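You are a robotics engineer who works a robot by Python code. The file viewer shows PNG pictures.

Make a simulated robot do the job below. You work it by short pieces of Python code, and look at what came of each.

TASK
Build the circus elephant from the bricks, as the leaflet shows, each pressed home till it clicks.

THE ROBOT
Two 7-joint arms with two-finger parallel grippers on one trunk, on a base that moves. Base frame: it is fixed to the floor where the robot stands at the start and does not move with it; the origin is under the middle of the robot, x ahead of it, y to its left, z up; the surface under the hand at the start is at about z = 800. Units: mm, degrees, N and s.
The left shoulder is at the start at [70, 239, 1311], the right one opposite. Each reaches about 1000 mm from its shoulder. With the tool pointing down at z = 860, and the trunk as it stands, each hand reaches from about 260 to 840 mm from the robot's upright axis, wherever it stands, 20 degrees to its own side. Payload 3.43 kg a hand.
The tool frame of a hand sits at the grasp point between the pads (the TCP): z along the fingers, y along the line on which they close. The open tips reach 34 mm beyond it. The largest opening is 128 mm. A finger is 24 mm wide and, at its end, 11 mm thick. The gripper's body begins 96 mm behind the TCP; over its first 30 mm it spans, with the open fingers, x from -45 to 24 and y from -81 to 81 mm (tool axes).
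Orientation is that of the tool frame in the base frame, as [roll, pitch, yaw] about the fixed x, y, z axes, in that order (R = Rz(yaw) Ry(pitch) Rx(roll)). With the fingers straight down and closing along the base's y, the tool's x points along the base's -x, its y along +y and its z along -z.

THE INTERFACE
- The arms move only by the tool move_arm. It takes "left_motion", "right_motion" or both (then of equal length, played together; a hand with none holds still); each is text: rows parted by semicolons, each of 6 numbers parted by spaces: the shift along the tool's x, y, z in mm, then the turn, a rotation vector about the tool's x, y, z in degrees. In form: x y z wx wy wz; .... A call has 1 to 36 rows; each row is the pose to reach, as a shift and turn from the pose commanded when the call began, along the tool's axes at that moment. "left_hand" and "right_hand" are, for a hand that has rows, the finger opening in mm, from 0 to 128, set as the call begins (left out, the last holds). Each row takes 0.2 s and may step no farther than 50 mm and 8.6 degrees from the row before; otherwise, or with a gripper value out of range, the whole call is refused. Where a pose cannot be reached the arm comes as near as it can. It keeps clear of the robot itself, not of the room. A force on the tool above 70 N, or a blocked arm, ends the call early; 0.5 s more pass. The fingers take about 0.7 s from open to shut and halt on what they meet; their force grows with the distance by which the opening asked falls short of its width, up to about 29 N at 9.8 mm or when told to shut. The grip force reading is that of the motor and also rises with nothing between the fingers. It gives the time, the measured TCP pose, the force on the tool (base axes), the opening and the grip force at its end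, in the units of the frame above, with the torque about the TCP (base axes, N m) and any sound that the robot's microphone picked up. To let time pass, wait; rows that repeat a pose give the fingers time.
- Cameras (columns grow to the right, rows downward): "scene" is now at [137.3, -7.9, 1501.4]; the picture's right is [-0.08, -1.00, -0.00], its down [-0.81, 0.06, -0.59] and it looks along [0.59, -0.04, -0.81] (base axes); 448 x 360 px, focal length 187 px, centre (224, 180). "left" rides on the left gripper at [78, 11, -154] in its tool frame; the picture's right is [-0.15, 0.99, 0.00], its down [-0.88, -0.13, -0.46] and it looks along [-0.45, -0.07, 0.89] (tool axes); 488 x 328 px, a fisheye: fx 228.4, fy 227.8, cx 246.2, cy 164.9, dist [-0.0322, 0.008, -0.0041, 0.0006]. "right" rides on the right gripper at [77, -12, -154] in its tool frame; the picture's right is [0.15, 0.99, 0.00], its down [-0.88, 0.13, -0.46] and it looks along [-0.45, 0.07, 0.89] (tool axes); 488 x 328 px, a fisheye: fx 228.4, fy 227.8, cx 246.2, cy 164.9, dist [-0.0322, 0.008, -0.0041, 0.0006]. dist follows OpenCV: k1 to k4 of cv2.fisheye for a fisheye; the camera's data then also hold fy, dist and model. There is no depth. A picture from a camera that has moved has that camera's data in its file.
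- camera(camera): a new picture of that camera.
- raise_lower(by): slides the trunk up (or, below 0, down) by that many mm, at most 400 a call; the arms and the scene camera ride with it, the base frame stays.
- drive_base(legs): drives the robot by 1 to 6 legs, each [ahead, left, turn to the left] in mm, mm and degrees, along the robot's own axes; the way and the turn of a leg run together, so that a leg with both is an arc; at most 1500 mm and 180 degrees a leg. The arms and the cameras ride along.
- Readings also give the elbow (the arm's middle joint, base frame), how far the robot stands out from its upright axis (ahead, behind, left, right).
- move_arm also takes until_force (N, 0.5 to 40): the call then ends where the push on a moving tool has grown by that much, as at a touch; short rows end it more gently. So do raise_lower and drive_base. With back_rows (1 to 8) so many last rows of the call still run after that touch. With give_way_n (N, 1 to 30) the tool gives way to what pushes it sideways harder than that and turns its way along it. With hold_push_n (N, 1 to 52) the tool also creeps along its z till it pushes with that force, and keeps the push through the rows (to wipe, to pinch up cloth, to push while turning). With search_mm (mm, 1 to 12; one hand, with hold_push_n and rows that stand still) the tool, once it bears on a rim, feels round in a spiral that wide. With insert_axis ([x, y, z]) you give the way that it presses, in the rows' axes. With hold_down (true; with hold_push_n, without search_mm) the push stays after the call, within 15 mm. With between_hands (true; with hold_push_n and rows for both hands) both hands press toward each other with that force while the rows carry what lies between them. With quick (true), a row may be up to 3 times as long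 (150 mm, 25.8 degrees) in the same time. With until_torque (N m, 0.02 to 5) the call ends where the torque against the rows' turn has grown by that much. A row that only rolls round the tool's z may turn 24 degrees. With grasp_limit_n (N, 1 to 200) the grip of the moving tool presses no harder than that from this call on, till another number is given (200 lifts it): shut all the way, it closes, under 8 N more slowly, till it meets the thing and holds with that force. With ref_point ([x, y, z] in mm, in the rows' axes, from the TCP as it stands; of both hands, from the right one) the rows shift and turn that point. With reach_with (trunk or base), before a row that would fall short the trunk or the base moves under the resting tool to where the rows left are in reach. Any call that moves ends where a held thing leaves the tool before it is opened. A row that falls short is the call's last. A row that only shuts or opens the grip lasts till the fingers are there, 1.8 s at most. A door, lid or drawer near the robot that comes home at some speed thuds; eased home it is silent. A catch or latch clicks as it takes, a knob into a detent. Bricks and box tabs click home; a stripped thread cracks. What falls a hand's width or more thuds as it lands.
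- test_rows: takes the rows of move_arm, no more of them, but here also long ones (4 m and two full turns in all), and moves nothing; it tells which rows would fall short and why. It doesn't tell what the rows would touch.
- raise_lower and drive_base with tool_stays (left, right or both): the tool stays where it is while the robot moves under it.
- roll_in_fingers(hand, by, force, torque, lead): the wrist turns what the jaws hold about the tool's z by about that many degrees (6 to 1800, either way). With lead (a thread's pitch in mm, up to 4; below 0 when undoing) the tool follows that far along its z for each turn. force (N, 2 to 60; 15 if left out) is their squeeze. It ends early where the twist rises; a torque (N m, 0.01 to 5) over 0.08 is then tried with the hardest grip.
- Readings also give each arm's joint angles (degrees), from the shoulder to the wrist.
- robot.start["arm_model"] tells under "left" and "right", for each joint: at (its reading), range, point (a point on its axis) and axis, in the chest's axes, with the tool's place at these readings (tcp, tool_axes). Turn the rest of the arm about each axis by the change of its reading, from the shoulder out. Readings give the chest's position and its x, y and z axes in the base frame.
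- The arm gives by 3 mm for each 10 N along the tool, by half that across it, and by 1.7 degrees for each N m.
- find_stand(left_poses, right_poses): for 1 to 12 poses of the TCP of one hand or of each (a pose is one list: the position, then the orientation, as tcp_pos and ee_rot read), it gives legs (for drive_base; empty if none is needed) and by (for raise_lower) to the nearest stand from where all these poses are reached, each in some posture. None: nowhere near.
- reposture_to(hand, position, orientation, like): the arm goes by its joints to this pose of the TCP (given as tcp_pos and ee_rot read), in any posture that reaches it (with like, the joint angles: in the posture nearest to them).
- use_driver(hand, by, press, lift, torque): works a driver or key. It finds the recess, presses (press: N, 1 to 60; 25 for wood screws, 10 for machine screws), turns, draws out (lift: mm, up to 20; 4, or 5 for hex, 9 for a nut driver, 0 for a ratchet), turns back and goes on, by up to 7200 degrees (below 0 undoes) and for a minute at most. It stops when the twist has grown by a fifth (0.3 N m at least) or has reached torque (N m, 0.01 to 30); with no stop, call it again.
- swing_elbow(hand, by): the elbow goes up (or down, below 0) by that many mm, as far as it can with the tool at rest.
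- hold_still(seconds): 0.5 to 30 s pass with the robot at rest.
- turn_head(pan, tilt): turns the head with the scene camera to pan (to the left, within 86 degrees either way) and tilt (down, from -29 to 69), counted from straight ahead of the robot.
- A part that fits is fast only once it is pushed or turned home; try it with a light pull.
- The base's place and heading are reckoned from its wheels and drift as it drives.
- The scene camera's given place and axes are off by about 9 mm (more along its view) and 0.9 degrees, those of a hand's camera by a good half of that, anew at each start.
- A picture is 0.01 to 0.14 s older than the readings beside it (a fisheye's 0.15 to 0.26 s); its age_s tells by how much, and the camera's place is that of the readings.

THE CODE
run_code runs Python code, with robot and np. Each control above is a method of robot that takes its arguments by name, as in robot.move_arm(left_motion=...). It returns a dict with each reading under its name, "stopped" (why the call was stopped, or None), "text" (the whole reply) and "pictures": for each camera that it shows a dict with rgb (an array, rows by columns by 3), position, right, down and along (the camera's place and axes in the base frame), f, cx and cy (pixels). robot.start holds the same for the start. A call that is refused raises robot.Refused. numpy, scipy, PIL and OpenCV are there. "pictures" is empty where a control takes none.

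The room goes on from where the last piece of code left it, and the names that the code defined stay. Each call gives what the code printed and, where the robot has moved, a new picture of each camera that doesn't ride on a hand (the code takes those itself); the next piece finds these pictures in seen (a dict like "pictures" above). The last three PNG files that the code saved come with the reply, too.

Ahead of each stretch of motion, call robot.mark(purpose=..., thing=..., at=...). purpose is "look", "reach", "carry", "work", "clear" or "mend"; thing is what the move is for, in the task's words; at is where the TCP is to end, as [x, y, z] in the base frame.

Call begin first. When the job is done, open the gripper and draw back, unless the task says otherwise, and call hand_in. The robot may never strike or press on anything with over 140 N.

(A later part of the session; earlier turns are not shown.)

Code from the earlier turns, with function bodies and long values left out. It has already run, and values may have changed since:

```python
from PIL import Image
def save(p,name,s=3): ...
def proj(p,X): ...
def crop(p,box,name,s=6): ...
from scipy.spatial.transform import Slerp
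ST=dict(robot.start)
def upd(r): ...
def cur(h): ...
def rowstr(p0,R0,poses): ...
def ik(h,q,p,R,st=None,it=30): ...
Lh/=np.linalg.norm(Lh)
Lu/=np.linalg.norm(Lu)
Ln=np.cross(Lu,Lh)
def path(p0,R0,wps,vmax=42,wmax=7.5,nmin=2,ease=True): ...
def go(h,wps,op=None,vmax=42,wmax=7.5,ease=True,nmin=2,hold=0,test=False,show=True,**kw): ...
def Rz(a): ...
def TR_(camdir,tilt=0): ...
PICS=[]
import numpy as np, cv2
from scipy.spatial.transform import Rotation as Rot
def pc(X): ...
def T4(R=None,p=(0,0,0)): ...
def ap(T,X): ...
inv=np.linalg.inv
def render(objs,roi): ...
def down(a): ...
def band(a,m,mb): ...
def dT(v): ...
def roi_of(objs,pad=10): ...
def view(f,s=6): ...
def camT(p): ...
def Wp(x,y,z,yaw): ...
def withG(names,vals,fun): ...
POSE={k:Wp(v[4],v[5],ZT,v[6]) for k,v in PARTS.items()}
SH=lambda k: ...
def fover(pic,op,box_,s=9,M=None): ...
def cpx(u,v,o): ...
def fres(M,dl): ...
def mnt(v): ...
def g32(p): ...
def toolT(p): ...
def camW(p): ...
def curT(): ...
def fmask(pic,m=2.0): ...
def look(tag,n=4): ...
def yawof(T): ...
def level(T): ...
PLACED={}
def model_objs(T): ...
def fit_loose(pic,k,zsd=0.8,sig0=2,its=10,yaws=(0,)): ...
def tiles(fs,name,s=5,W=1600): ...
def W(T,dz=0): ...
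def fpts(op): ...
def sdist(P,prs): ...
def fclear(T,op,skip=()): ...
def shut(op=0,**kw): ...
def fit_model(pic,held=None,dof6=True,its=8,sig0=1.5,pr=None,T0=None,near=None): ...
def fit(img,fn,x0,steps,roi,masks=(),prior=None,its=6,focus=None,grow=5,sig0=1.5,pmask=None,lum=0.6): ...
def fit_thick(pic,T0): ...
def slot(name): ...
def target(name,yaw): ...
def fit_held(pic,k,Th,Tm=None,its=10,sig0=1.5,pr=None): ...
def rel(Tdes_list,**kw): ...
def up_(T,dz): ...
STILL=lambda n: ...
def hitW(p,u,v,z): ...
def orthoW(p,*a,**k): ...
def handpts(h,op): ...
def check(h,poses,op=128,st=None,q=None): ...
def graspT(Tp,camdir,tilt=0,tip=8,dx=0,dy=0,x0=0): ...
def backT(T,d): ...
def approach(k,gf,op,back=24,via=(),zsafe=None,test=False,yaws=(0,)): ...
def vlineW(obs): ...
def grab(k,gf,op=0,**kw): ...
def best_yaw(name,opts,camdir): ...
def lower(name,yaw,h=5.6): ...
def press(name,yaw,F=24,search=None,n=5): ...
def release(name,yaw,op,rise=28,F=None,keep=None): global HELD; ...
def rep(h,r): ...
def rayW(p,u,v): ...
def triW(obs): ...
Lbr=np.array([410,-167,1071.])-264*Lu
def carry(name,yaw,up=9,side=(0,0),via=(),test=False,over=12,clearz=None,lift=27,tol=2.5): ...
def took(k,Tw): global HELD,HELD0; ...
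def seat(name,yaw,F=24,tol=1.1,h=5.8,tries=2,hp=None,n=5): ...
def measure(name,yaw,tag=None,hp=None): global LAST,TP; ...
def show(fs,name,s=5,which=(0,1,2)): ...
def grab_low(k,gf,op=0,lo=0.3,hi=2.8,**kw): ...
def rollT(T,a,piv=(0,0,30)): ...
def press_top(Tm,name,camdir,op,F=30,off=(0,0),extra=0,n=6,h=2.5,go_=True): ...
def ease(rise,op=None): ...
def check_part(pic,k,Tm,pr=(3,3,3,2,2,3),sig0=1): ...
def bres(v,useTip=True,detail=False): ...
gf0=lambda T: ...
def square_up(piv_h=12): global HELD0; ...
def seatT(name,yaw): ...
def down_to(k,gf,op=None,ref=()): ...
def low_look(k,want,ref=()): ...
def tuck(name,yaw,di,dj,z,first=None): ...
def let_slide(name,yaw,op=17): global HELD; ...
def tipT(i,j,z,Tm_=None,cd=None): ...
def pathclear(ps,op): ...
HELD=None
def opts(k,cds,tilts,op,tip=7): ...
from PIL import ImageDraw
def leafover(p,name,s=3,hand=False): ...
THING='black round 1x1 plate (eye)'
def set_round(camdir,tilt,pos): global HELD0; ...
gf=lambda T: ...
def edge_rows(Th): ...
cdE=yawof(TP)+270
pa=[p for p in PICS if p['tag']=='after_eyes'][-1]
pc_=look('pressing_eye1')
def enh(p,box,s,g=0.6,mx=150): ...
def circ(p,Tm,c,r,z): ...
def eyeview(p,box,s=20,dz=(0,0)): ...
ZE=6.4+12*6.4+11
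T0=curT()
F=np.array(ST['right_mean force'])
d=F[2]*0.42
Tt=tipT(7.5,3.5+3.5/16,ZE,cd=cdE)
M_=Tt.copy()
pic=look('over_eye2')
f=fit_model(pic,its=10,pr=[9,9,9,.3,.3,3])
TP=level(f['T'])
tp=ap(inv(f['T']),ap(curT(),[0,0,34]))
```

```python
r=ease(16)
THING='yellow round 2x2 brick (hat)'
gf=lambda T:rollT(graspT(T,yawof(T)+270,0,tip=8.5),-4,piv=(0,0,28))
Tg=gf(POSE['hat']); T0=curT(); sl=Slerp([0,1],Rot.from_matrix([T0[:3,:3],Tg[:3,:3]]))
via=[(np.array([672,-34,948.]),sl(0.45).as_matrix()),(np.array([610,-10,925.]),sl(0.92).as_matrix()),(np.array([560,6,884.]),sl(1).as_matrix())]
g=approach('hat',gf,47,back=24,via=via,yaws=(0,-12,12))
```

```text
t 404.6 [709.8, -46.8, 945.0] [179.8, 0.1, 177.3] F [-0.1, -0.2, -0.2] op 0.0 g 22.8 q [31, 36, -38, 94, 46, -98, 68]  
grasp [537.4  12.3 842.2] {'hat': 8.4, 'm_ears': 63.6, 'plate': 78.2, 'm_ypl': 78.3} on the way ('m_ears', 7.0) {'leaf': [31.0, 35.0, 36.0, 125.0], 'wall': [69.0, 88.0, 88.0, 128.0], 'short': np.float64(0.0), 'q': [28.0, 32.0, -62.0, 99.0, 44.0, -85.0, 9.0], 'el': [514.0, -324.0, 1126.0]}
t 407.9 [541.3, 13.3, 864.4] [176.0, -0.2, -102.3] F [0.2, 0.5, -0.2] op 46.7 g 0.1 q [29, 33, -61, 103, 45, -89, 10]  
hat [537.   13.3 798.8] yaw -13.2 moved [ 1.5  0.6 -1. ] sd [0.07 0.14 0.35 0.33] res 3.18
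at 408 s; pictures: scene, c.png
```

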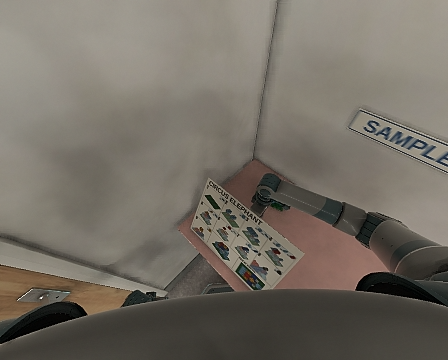

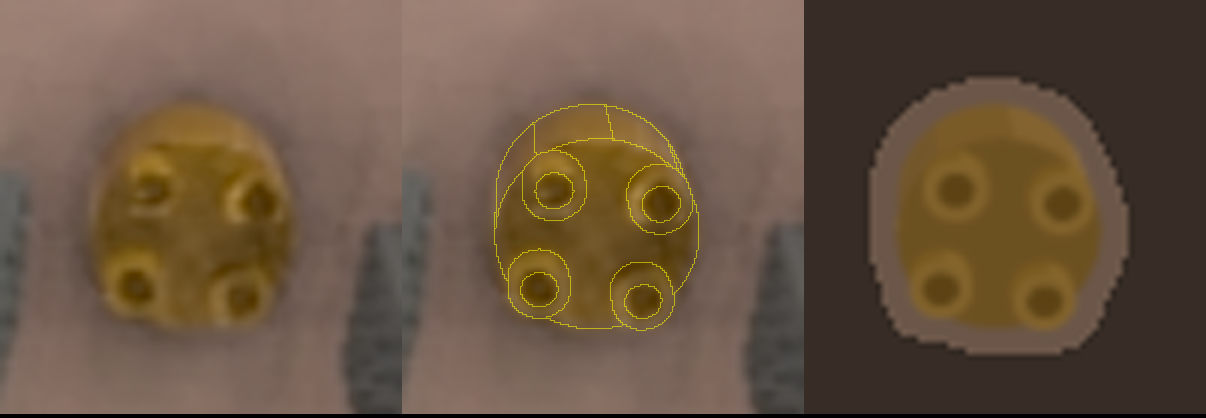

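```python
gf=lambda T:rollT(graspT(T,yawof(T)+270,0,tip=9),-4,piv=(0,0,28))
robot.mark(purpose='reach',thing=THING,at=gf(POSE['hat'])[:3,3].round().tolist())
if grab('hat',gf):
    square_up(14)
    YW=best_yaw('hat',(0,90,180,270),267)
    r=carry('hat',YW,up=16,via=[(575,8,0.3)],lift=45)
    if r is not None: E=measure('hat',YW,hp=[3,3,1,2,2,5]); print((Rz(YW)@E[:3,3]).round(2)); crop(LAST[0],(180,80,310,190),'a.png',9)
```

```text
t 409.7 [537.3, 12.5, 842.8] [175.9, -0.2, -103.1] F [0.3, 0.3, 0.5] op 46.7 g 0.1 q [28, 32, -61, 100, 44, -86, 10]  
t 411.1 [537.0, 12.6, 843.1] [176.2, 0.1, -103.2] F [0.1, 0.6, 1.5] op 30.8 g 28.9 q [28, 32, -61, 100, 43, -86, 10]  {'right_mean force': [-0.21, 0.0, 0.29]}
in hand [-0.57  0.   44.21]
slot yaw 90 camdir 267.6 fingers {'m_ears': 5.6, 'm_red2': 9.2, 'm_e1': 11.4, 'm_e2': 11.4}
carry 14 ('e2', 8.3) {'leaf': [11.0, 31.0, 37.0, 128.0], 'wall': [66.0, 101.0, 101.0, 104.0], 'short': np.float64(0.0), 'q': [41.0, 39.0, -57.0, 92.0, 55.0, -89.0, -14.0], 'el': [581.0, -337.0, 1202.0]}
NOT MOVED every row is in reach
at 411 s; pictures: scene
```

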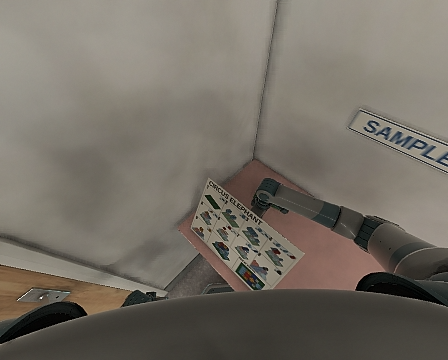

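```python
r=carry('hat',YW,up=16,via=[(612,2,0.5)],lift=12)
if r is not None: E=measure('hat',YW,hp=[3,3,1,2,2,5]); print((Rz(YW)@E[:3,3]).round(2)); crop(LAST[0],(180,80,310,190),'a.png',9)
```

```text
carry 14 ('e2', 8.3) {'leaf': [22.0, 33.0, 35.0, 125.0], 'wall': [66.0, 101.0, 101.0, 103.0], 'short': np.float64(0.0), 'q': [41.0, 39.0, -57.0, 92.0, 55.0, -89.0, -14.0], 'el': [582.0, -337.0, 1202.0]}
t 414.2 [702.2, -22.7, 940.2] [179.6, 0.1, -92.7] F [-0.1, -0.7, -0.1] op 30.8 g 29.2 q [41, 40, -56, 93, 55, -90, -13]  
model [702.05  -5.6  799.79] [  0.32  -0.2  -92.43] sd [0.04 0.05 0.08 0.04 0.04 0.03] res 3.22 it 4
held hat [ 0.32 -0.78 41.88] change [ 0.78 -0.9   2.36 -0.07 -4.1   0.19] sd [0.1  0.14 0.36 0.3  0.32 0.38] res 3.92
part in its slot frame [ 1.81 -1.68 15.06] [ 0.13 -3.38 -0.09]
[ 1.68  1.81 15.06]
at 415 s; pictures: scene, model.png, held.png, a.png
```

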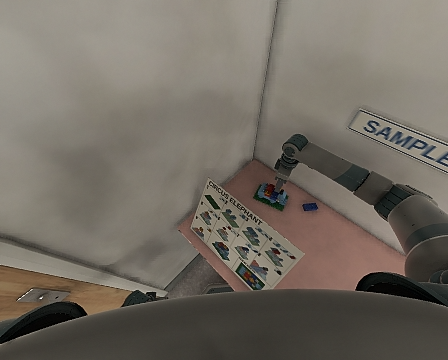

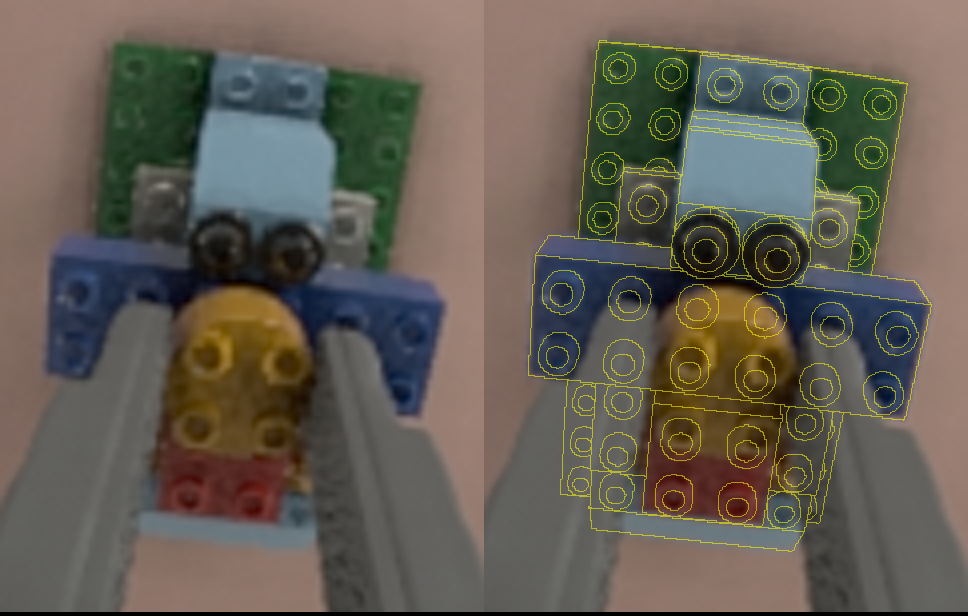

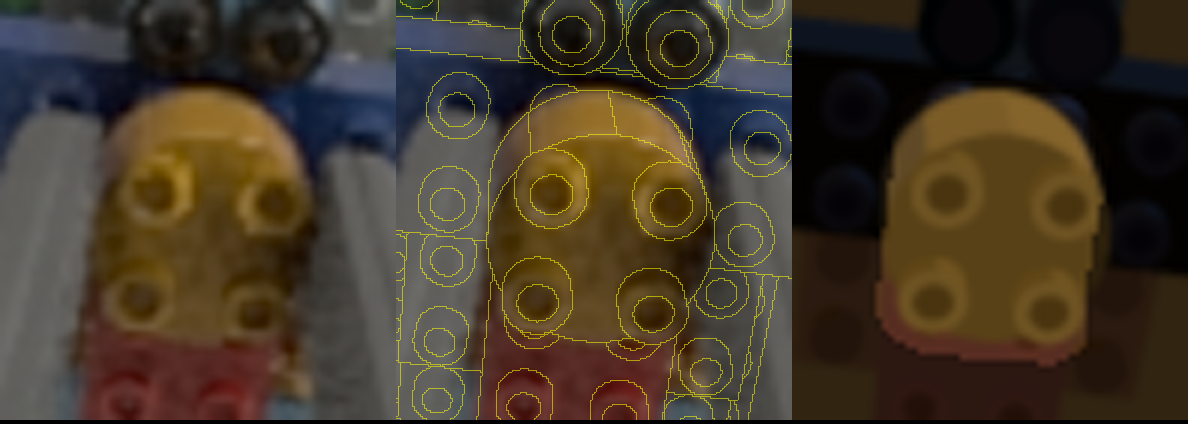

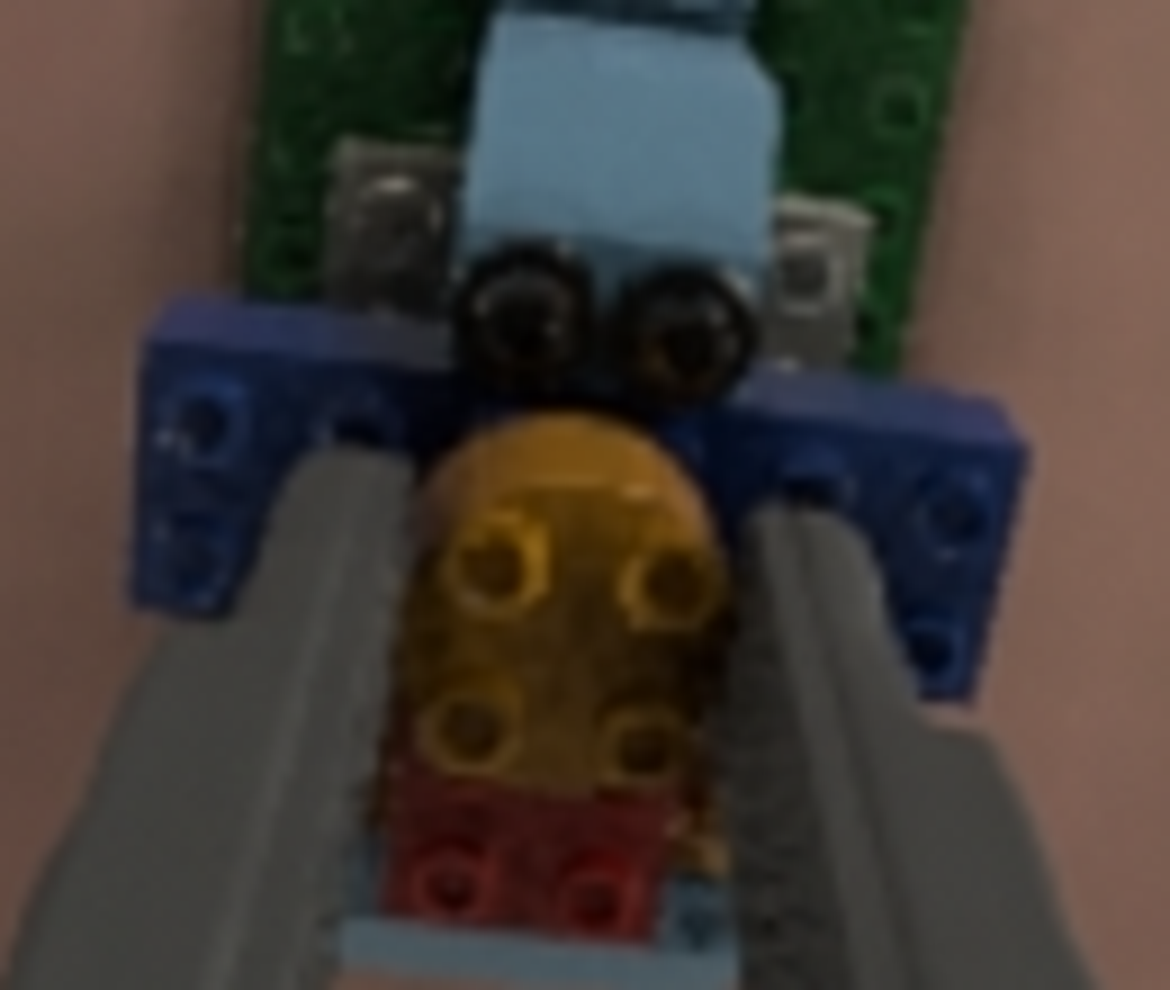

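```python
HELD0=HELD[1].copy(); FULL=True; HP=[3,3,.6,1.5,1.5,3]
Ts=seatT('hat',YW); Rm=Rz(yawof(TP)); robot.mark(purpose='carry',thing=THING,at=Ts[:3,3].round().tolist())
A=up_(T4(None,Rm@[0.7,0,0])@Ts,11); B=up_(T4(None,Rm@[0.4,0,0])@Ts,7.8)
r=rel([A,B,B]); E=measure('hat',YW,hp=HP); print((Rz(YW)@E[:3,3]).round(2),ST['right_mean force'])
```

```text
t 415.6 [703.3, -21.9, 933.9] [176.1, 0.2, -92.3] F [-1.2, -0.5, -0.1] op 30.8 g 28.4 q [41, 39, -56, 90, 58, -89, -16]  
model [702.77  -6.23 799.81] [  0.43  -0.26 -92.52] sd [0.04 0.05 0.08 0.04 0.04 0.03] res 3.28 it 4
held hat [ 0.3  -0.72 41.73] change [-0.05  0.02  0.15 -0.14  0.16 -0.09] sd [0.09 0.12 0.33 0.35 0.31 0.4 ] res 4.02
part in its slot frame [-0.04 -0.31  8.83] [0.16 0.28 0.22]
[ 0.31 -0.04  8.83] [0.0, 0.01, -0.26]
at 416 s; pictures: scene, model.png, held.png
```

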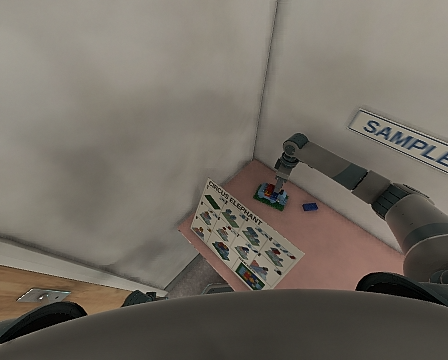

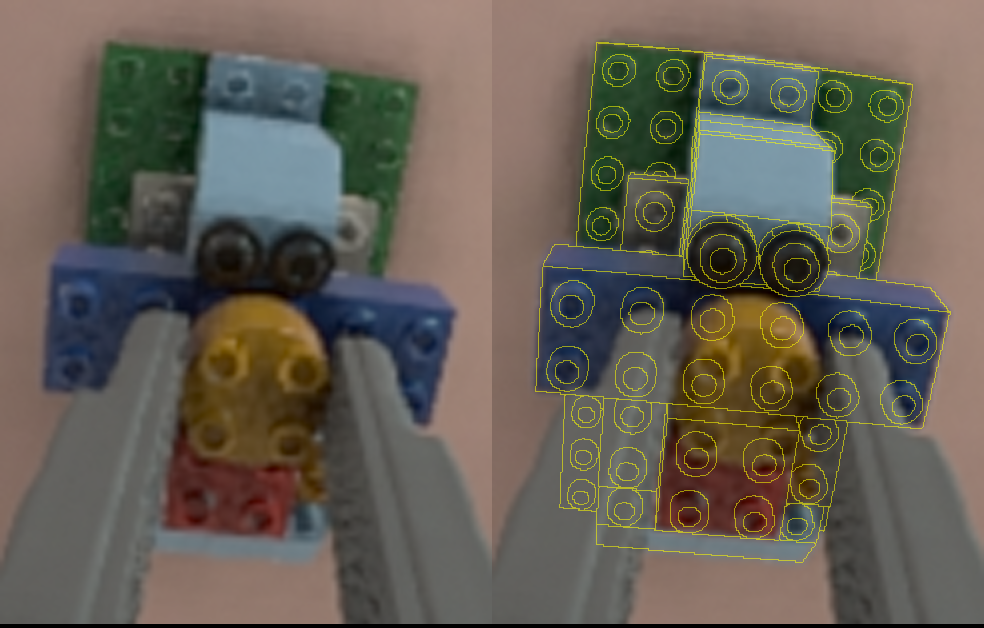

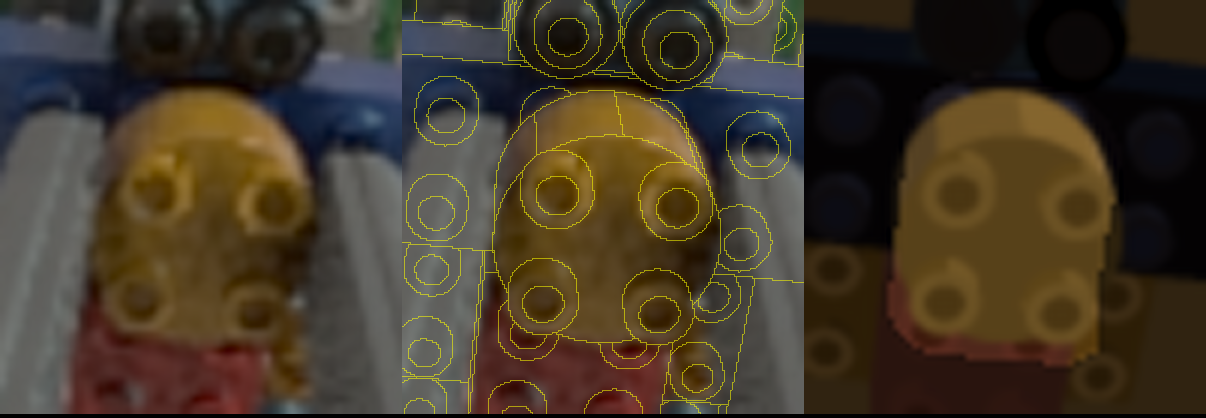

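```python
FULL=False; T0=curT()
r=rel([up_(T0,-3.2),up_(T0,-3.2)]); E=measure('hat',YW,hp=HP); d=Rz(YW)@E[:3,3]; print(d.round(2),ST['right_mean force'])
if np.hypot(d[0]-0.15,d[1])<0.65 and d[2]<6.8 and abs(ST['right_mean force'][2])<2: r=press('hat',YW,F=25,n=5); print(r.get('heard'))
```

```text
t 416.6 [703.1, -20.6, 930.6] [176.2, 0.1, -92.4] F [0.0, -0.7, -0.3] op 30.8 g 28.9 q [41, 39, -56, 89, 58, -89, -16]  
model [702.57  -5.02 799.87] [  0.46  -0.33 -92.55] sd [0.04 0.04 0.08 0.03 0.04 0.03] res 3.26 it 6
held hat [ 0.25 -0.77 41.4 ] change [ 0.03  0.07  0.47  0.77  0.03 -0.27] sd [0.1  0.12 0.33 0.35 0.3  0.35] res 4.03
part in its slot frame [-0.14 -0.25  5.88] [1.04 0.18 0.08]
[ 0.25 -0.14  5.88] [-0.19, -0.11, -0.15]
t 418.4 [703.0, -20.7, 924.9] [176.4, 0.2, -92.4] F [-2.8, -2.3, 24.3] op 30.7 g 28.3 q [41, 38, -56, 88, 57, -88, -17]  {'right_mean force': [-0.9, -1.33, 12.15], 'heard': 'click'}
from seat [-0.19 -0.3   0.38]
click
at 418 s; pictures: scene, model.png, held.png
```

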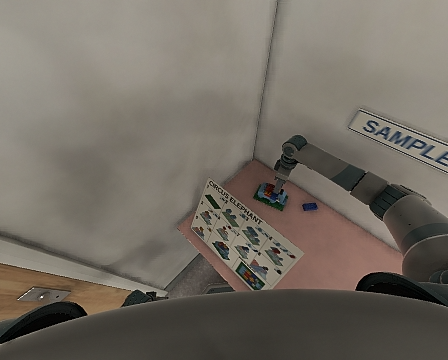

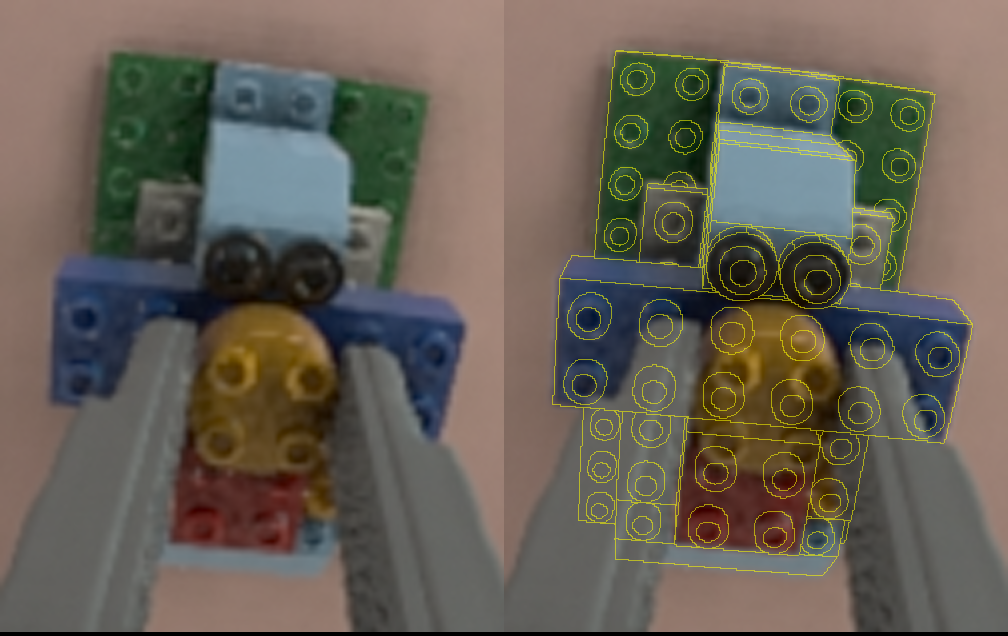

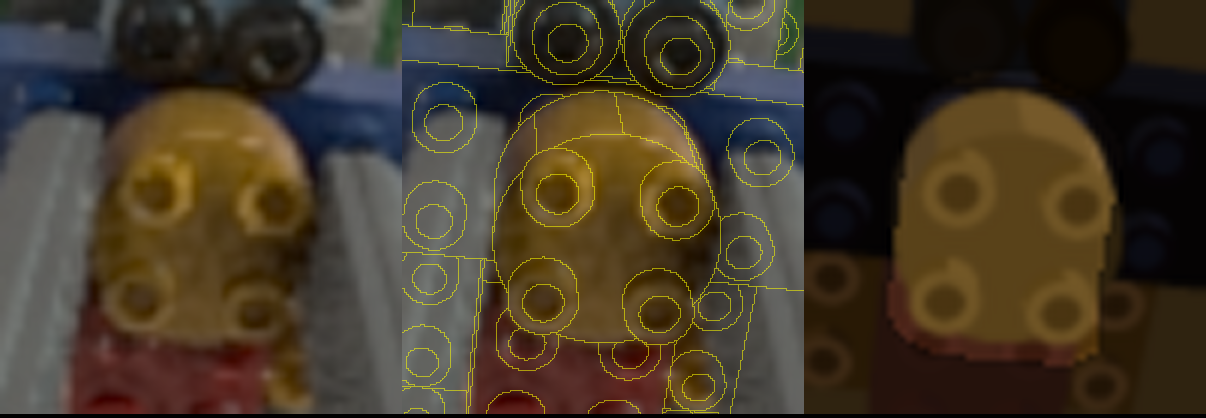

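```python
F=np.array(ST['right_wrist_force']); T0=curT()
robot.mark(purpose='clear',thing=THING,at=(T0[:3,3]+[0,0,40]).round().tolist())
d=(T0[:3,:3].T@F)*np.array([0.18,0.18,0.36]); r=upd(robot.move_arm(right_motion='%.2f %.2f %.2f 0 0 0'%tuple(d))); rep('right',r)
PLACED['hat']=target('hat',YW); HELD=None; T0=curT()
r=rel([T0,T0,up_(T0,8),up_(T0,24),up_(T0,40)],right_hand=110); print('heard',r.get('heard'))
pic=look('final1',8); f=fit_model(pic,its=10,pr=[9,9,9,.3,.3,3]); TP=level(f['T']); show([f],'model.png',6,(0,1)); save(pic,'a.png',3)
for k in ('hat','e1','e2','brow','ears','w1','w2','red2'): check_part(pic,k,f['T'])
```

```text
t 419.0 [703.3, -20.7, 924.9] [176.3, 0.0, -92.5] F [-0.4, -1.2, 5.5] op 30.7 g 28.7 q [41, 38, -56, 88, 57, -89, -17]  
t 421.4 [703.2, -20.6, 961.6] [176.3, 0.0, -92.4] F [0.2, 0.1, 0.1] op 109.5 g 0.0 q [43, 40, -55, 92, 59, -92, -15]  
heard None
model [701.5   -5.91 799.65] [  0.23  -0.34 -92.48] sd [0.04 0.04 0.08 0.03 0.03 0.03] res 3.81 it 5
hat off its seat [ 0.11 -0.45  1.86  0.92  0.58  0.35] sd [0.09 0.11 0.36 0.34 0.26 0.32] res 4.29
e1 off its seat [-0.92  0.53  1.38 -0.23  2.21 -0.07] sd [0.19 0.11 0.9  1.21 1.26 2.93] res 3.68
e2 off its seat [-0.79  0.03 -1.27  0.29 -0.11 -3.63] sd [0.16 0.16 0.17 1.28 1.2  2.42] res 4.26
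brow off its seat [-0.27 -0.59  1.52 -2.    0.07  0.72] sd [0.12 0.15 0.2  0.52 0.37 0.25] res 3.65
ears off its seat [ 0.17  0.26 -1.13 -0.04 -0.43  0.05] sd [0.1  0.09 0.19 0.29 0.35 0.13] res 3.67
w1 off its seat [ 0.75 -0.05  3.34 -1.1  -2.44 -0.21] sd [0.17 0.24 0.78 1.45 1.14 0.74] res 3.95
w2 off its seat [ 0.66  1.7  -6.12  1.07  2.92  0.3 ] sd [0.17 0.27 0.85 1.26 0.83 0.84] res 4.75
red2 off its seat [ 0.2  -0.89  0.69 -1.49 -1.13 -0.14] sd [0.14 0.42 0.65 0.64 0.43 0.34] res 4.17
at 422 s; pictures: scene, model.png, a.png
```

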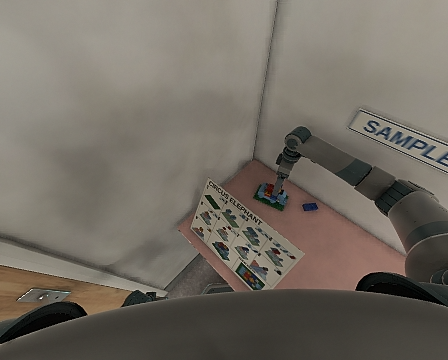

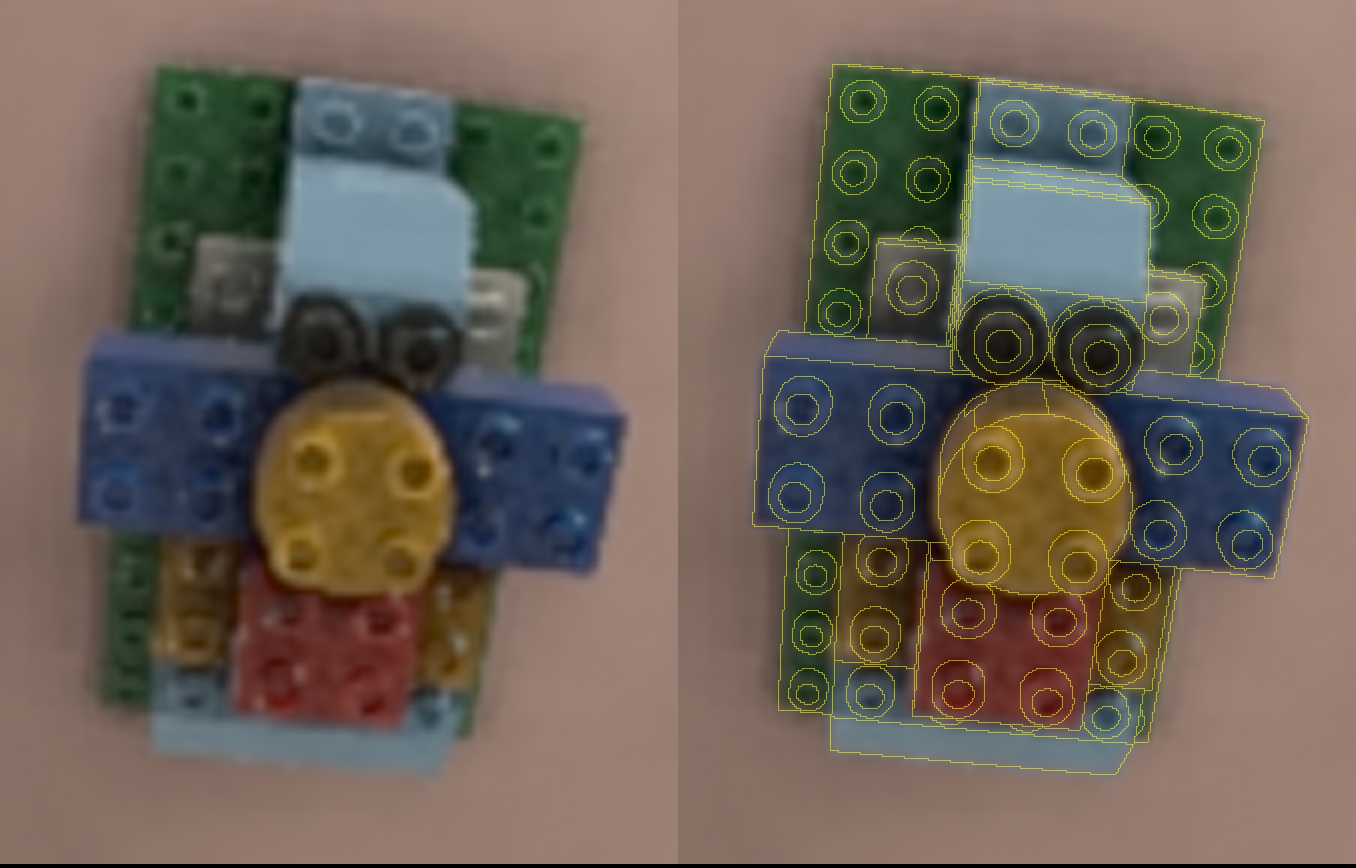

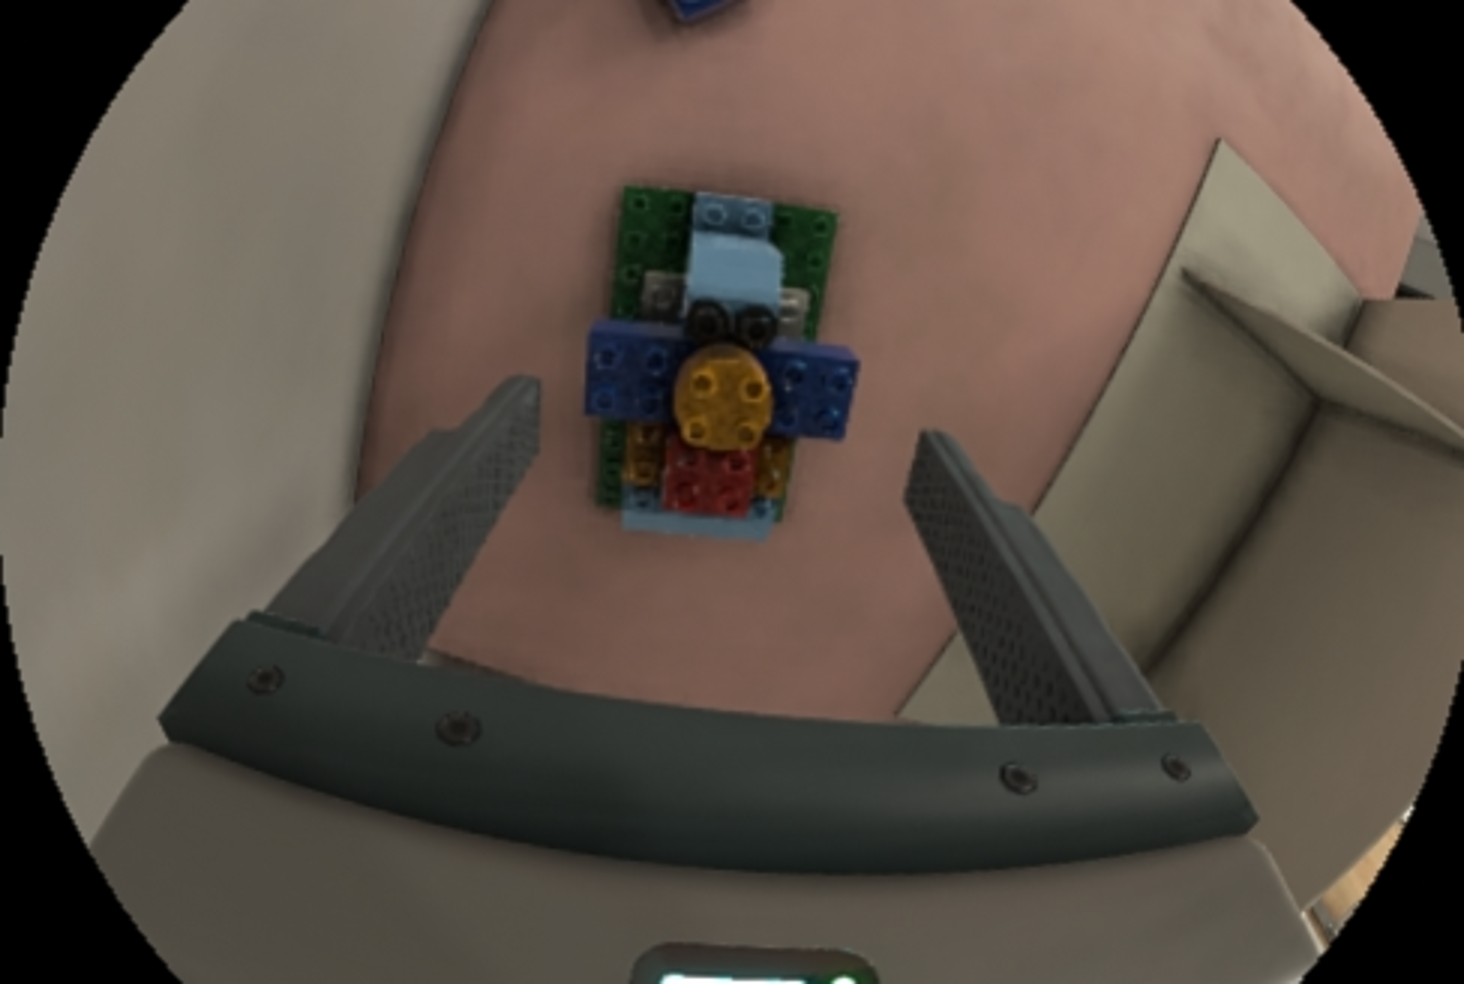

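```python
T0=curT(); Tf=T4(TR_(245,18),[615,-200,985])
sl=Slerp([0,1],Rot.from_matrix([T0[:3,:3],Tf[:3,:3]]))
wps=[(np.array([680,-80,985.]),sl(0.35).as_matrix()),W(Tf)]
ps=path(*cur('right'),wps,vmax=38); ck=check('right',ps,128); tx=robot.test_rows(right_motion=rowstr(*cur('right'),ps))['text']; print(len(ps),ck,tx[:80])
if min(ck['leaf'])>40 and min(ck['wall'])>25 and tx.startswith('every'):
    robot.mark(purpose='clear',thing='circus elephant',at=Tf[:3,3].round().tolist())
    r=go('right',wps,op=128,vmax=38)
    pic=look('final2',12); f=fit_model(pic,its=10,pr=[9,9,9,.3,.3,3]); show([f],'model.png',9,(0,1)); save(pic,'a.png',3)
import os,glob
print(sorted(glob.glob('*.png'))); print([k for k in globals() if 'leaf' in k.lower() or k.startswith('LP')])
```

```text
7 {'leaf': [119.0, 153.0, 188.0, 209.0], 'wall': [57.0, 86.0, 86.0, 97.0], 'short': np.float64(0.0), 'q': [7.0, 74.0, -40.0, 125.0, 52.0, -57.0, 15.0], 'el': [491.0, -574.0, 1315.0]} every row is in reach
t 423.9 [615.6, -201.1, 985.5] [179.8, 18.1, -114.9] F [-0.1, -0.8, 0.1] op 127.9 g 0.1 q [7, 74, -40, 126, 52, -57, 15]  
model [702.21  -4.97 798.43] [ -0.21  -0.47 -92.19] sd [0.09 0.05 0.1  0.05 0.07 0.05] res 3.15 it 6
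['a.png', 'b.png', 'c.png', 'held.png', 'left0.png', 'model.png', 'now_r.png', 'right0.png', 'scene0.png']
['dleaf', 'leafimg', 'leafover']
at 424 s; pictures: scene, model.png, a.png
```

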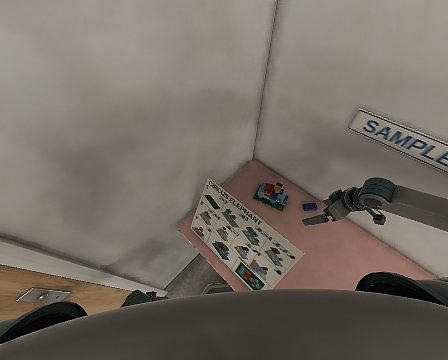

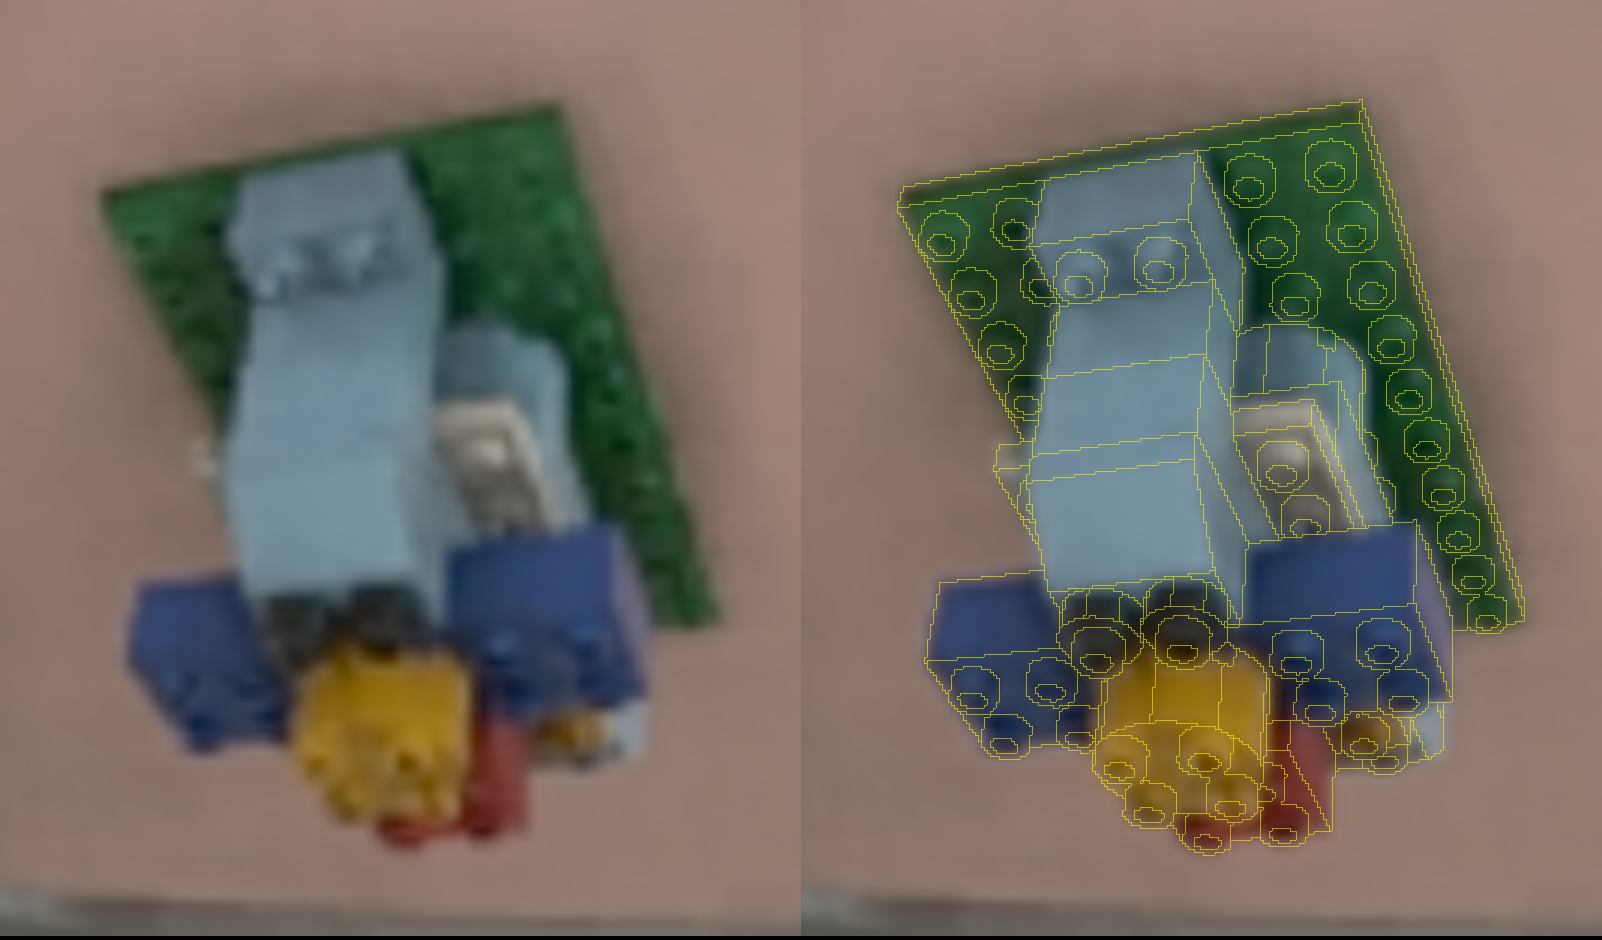

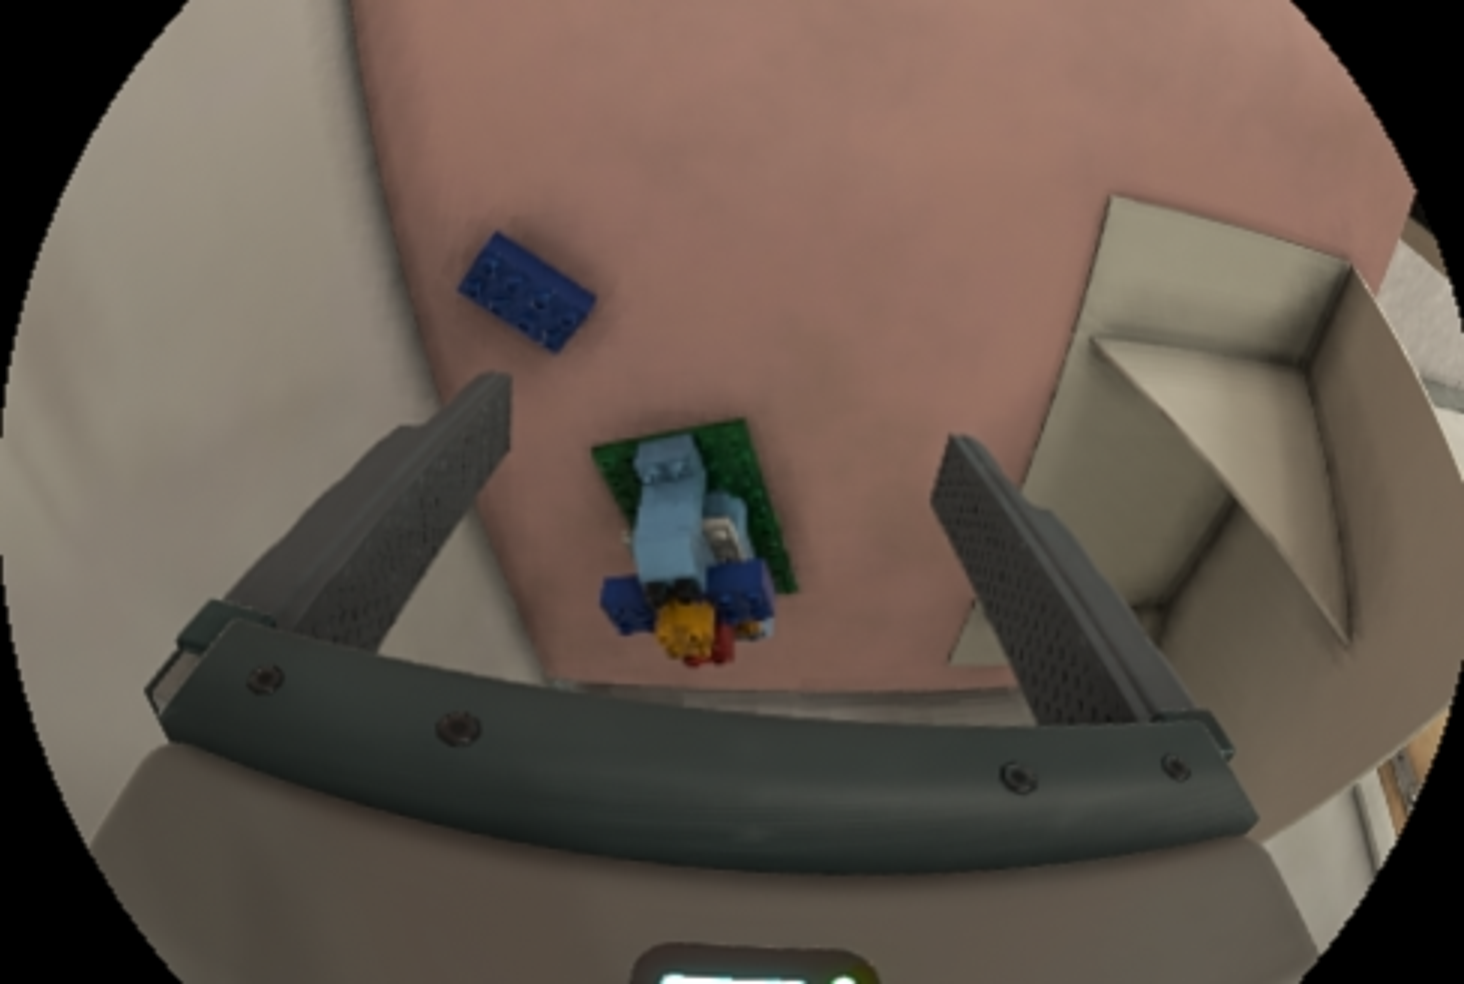

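```python
cands={k:v for k,v in globals().items() if isinstance(v,dict) and 'rgb' in v and 'position' in v}
ctr=Lbr+205*Lh+132*Lu; good=[]
for k,v in cands.items():
    D=ctr-np.array(v['position']); 
    if -(D@Ln)>0 and D@np.array(v['along'])/np.linalg.norm(D)>0.7: good.append((round(np.linalg.norm(D)/v['f'],2),k))
print(sorted(good))
def leafview(p,a0=0,a1=410,b0=0,b1=264,s=4):
    import cv2
    A,B=np.meshgrid(np.linspace(a1,a0,int((a1-a0)*s)),np.linspace(b1,b0,int((b1-b0)*s))); P=Lbr+A[...,None]*Lh+B[...,None]*Lu
    uv=proj(p,P.reshape(-1,3)).reshape(A.shape+(2,)).astype(np.float32)
    im=cv2.remap(np.asarray(p['rgb'],np.float32),uv[...,0],uv[...,1],cv2.INTER_CUBIC); return Image.fromarray(np.clip(im*255/np.percentile(im,97),0,255).astype(np.uint8))
for (d,k),n in zip(sorted(good)[:3],('a.png','b.png','c.png')): leafview(cands[k]).save(n)
```

```text
[(np.float64(1.07), 'A3'), (np.float64(1.09), 'A2'), (np.float64(1.15), 'A1'), (np.float64(1.53), 'L2'), (np.float64(2.04), 'R1'), (np.float64(2.24), 'R2'), (np.float64(3.23), 'S0'), (np.float64(3.85), 'SB'), (np.float64(3.85), 'ps_'), (np.float64(4.41), 'S2')]
at 424 s; pictures: a.png, b.png, c.png
```

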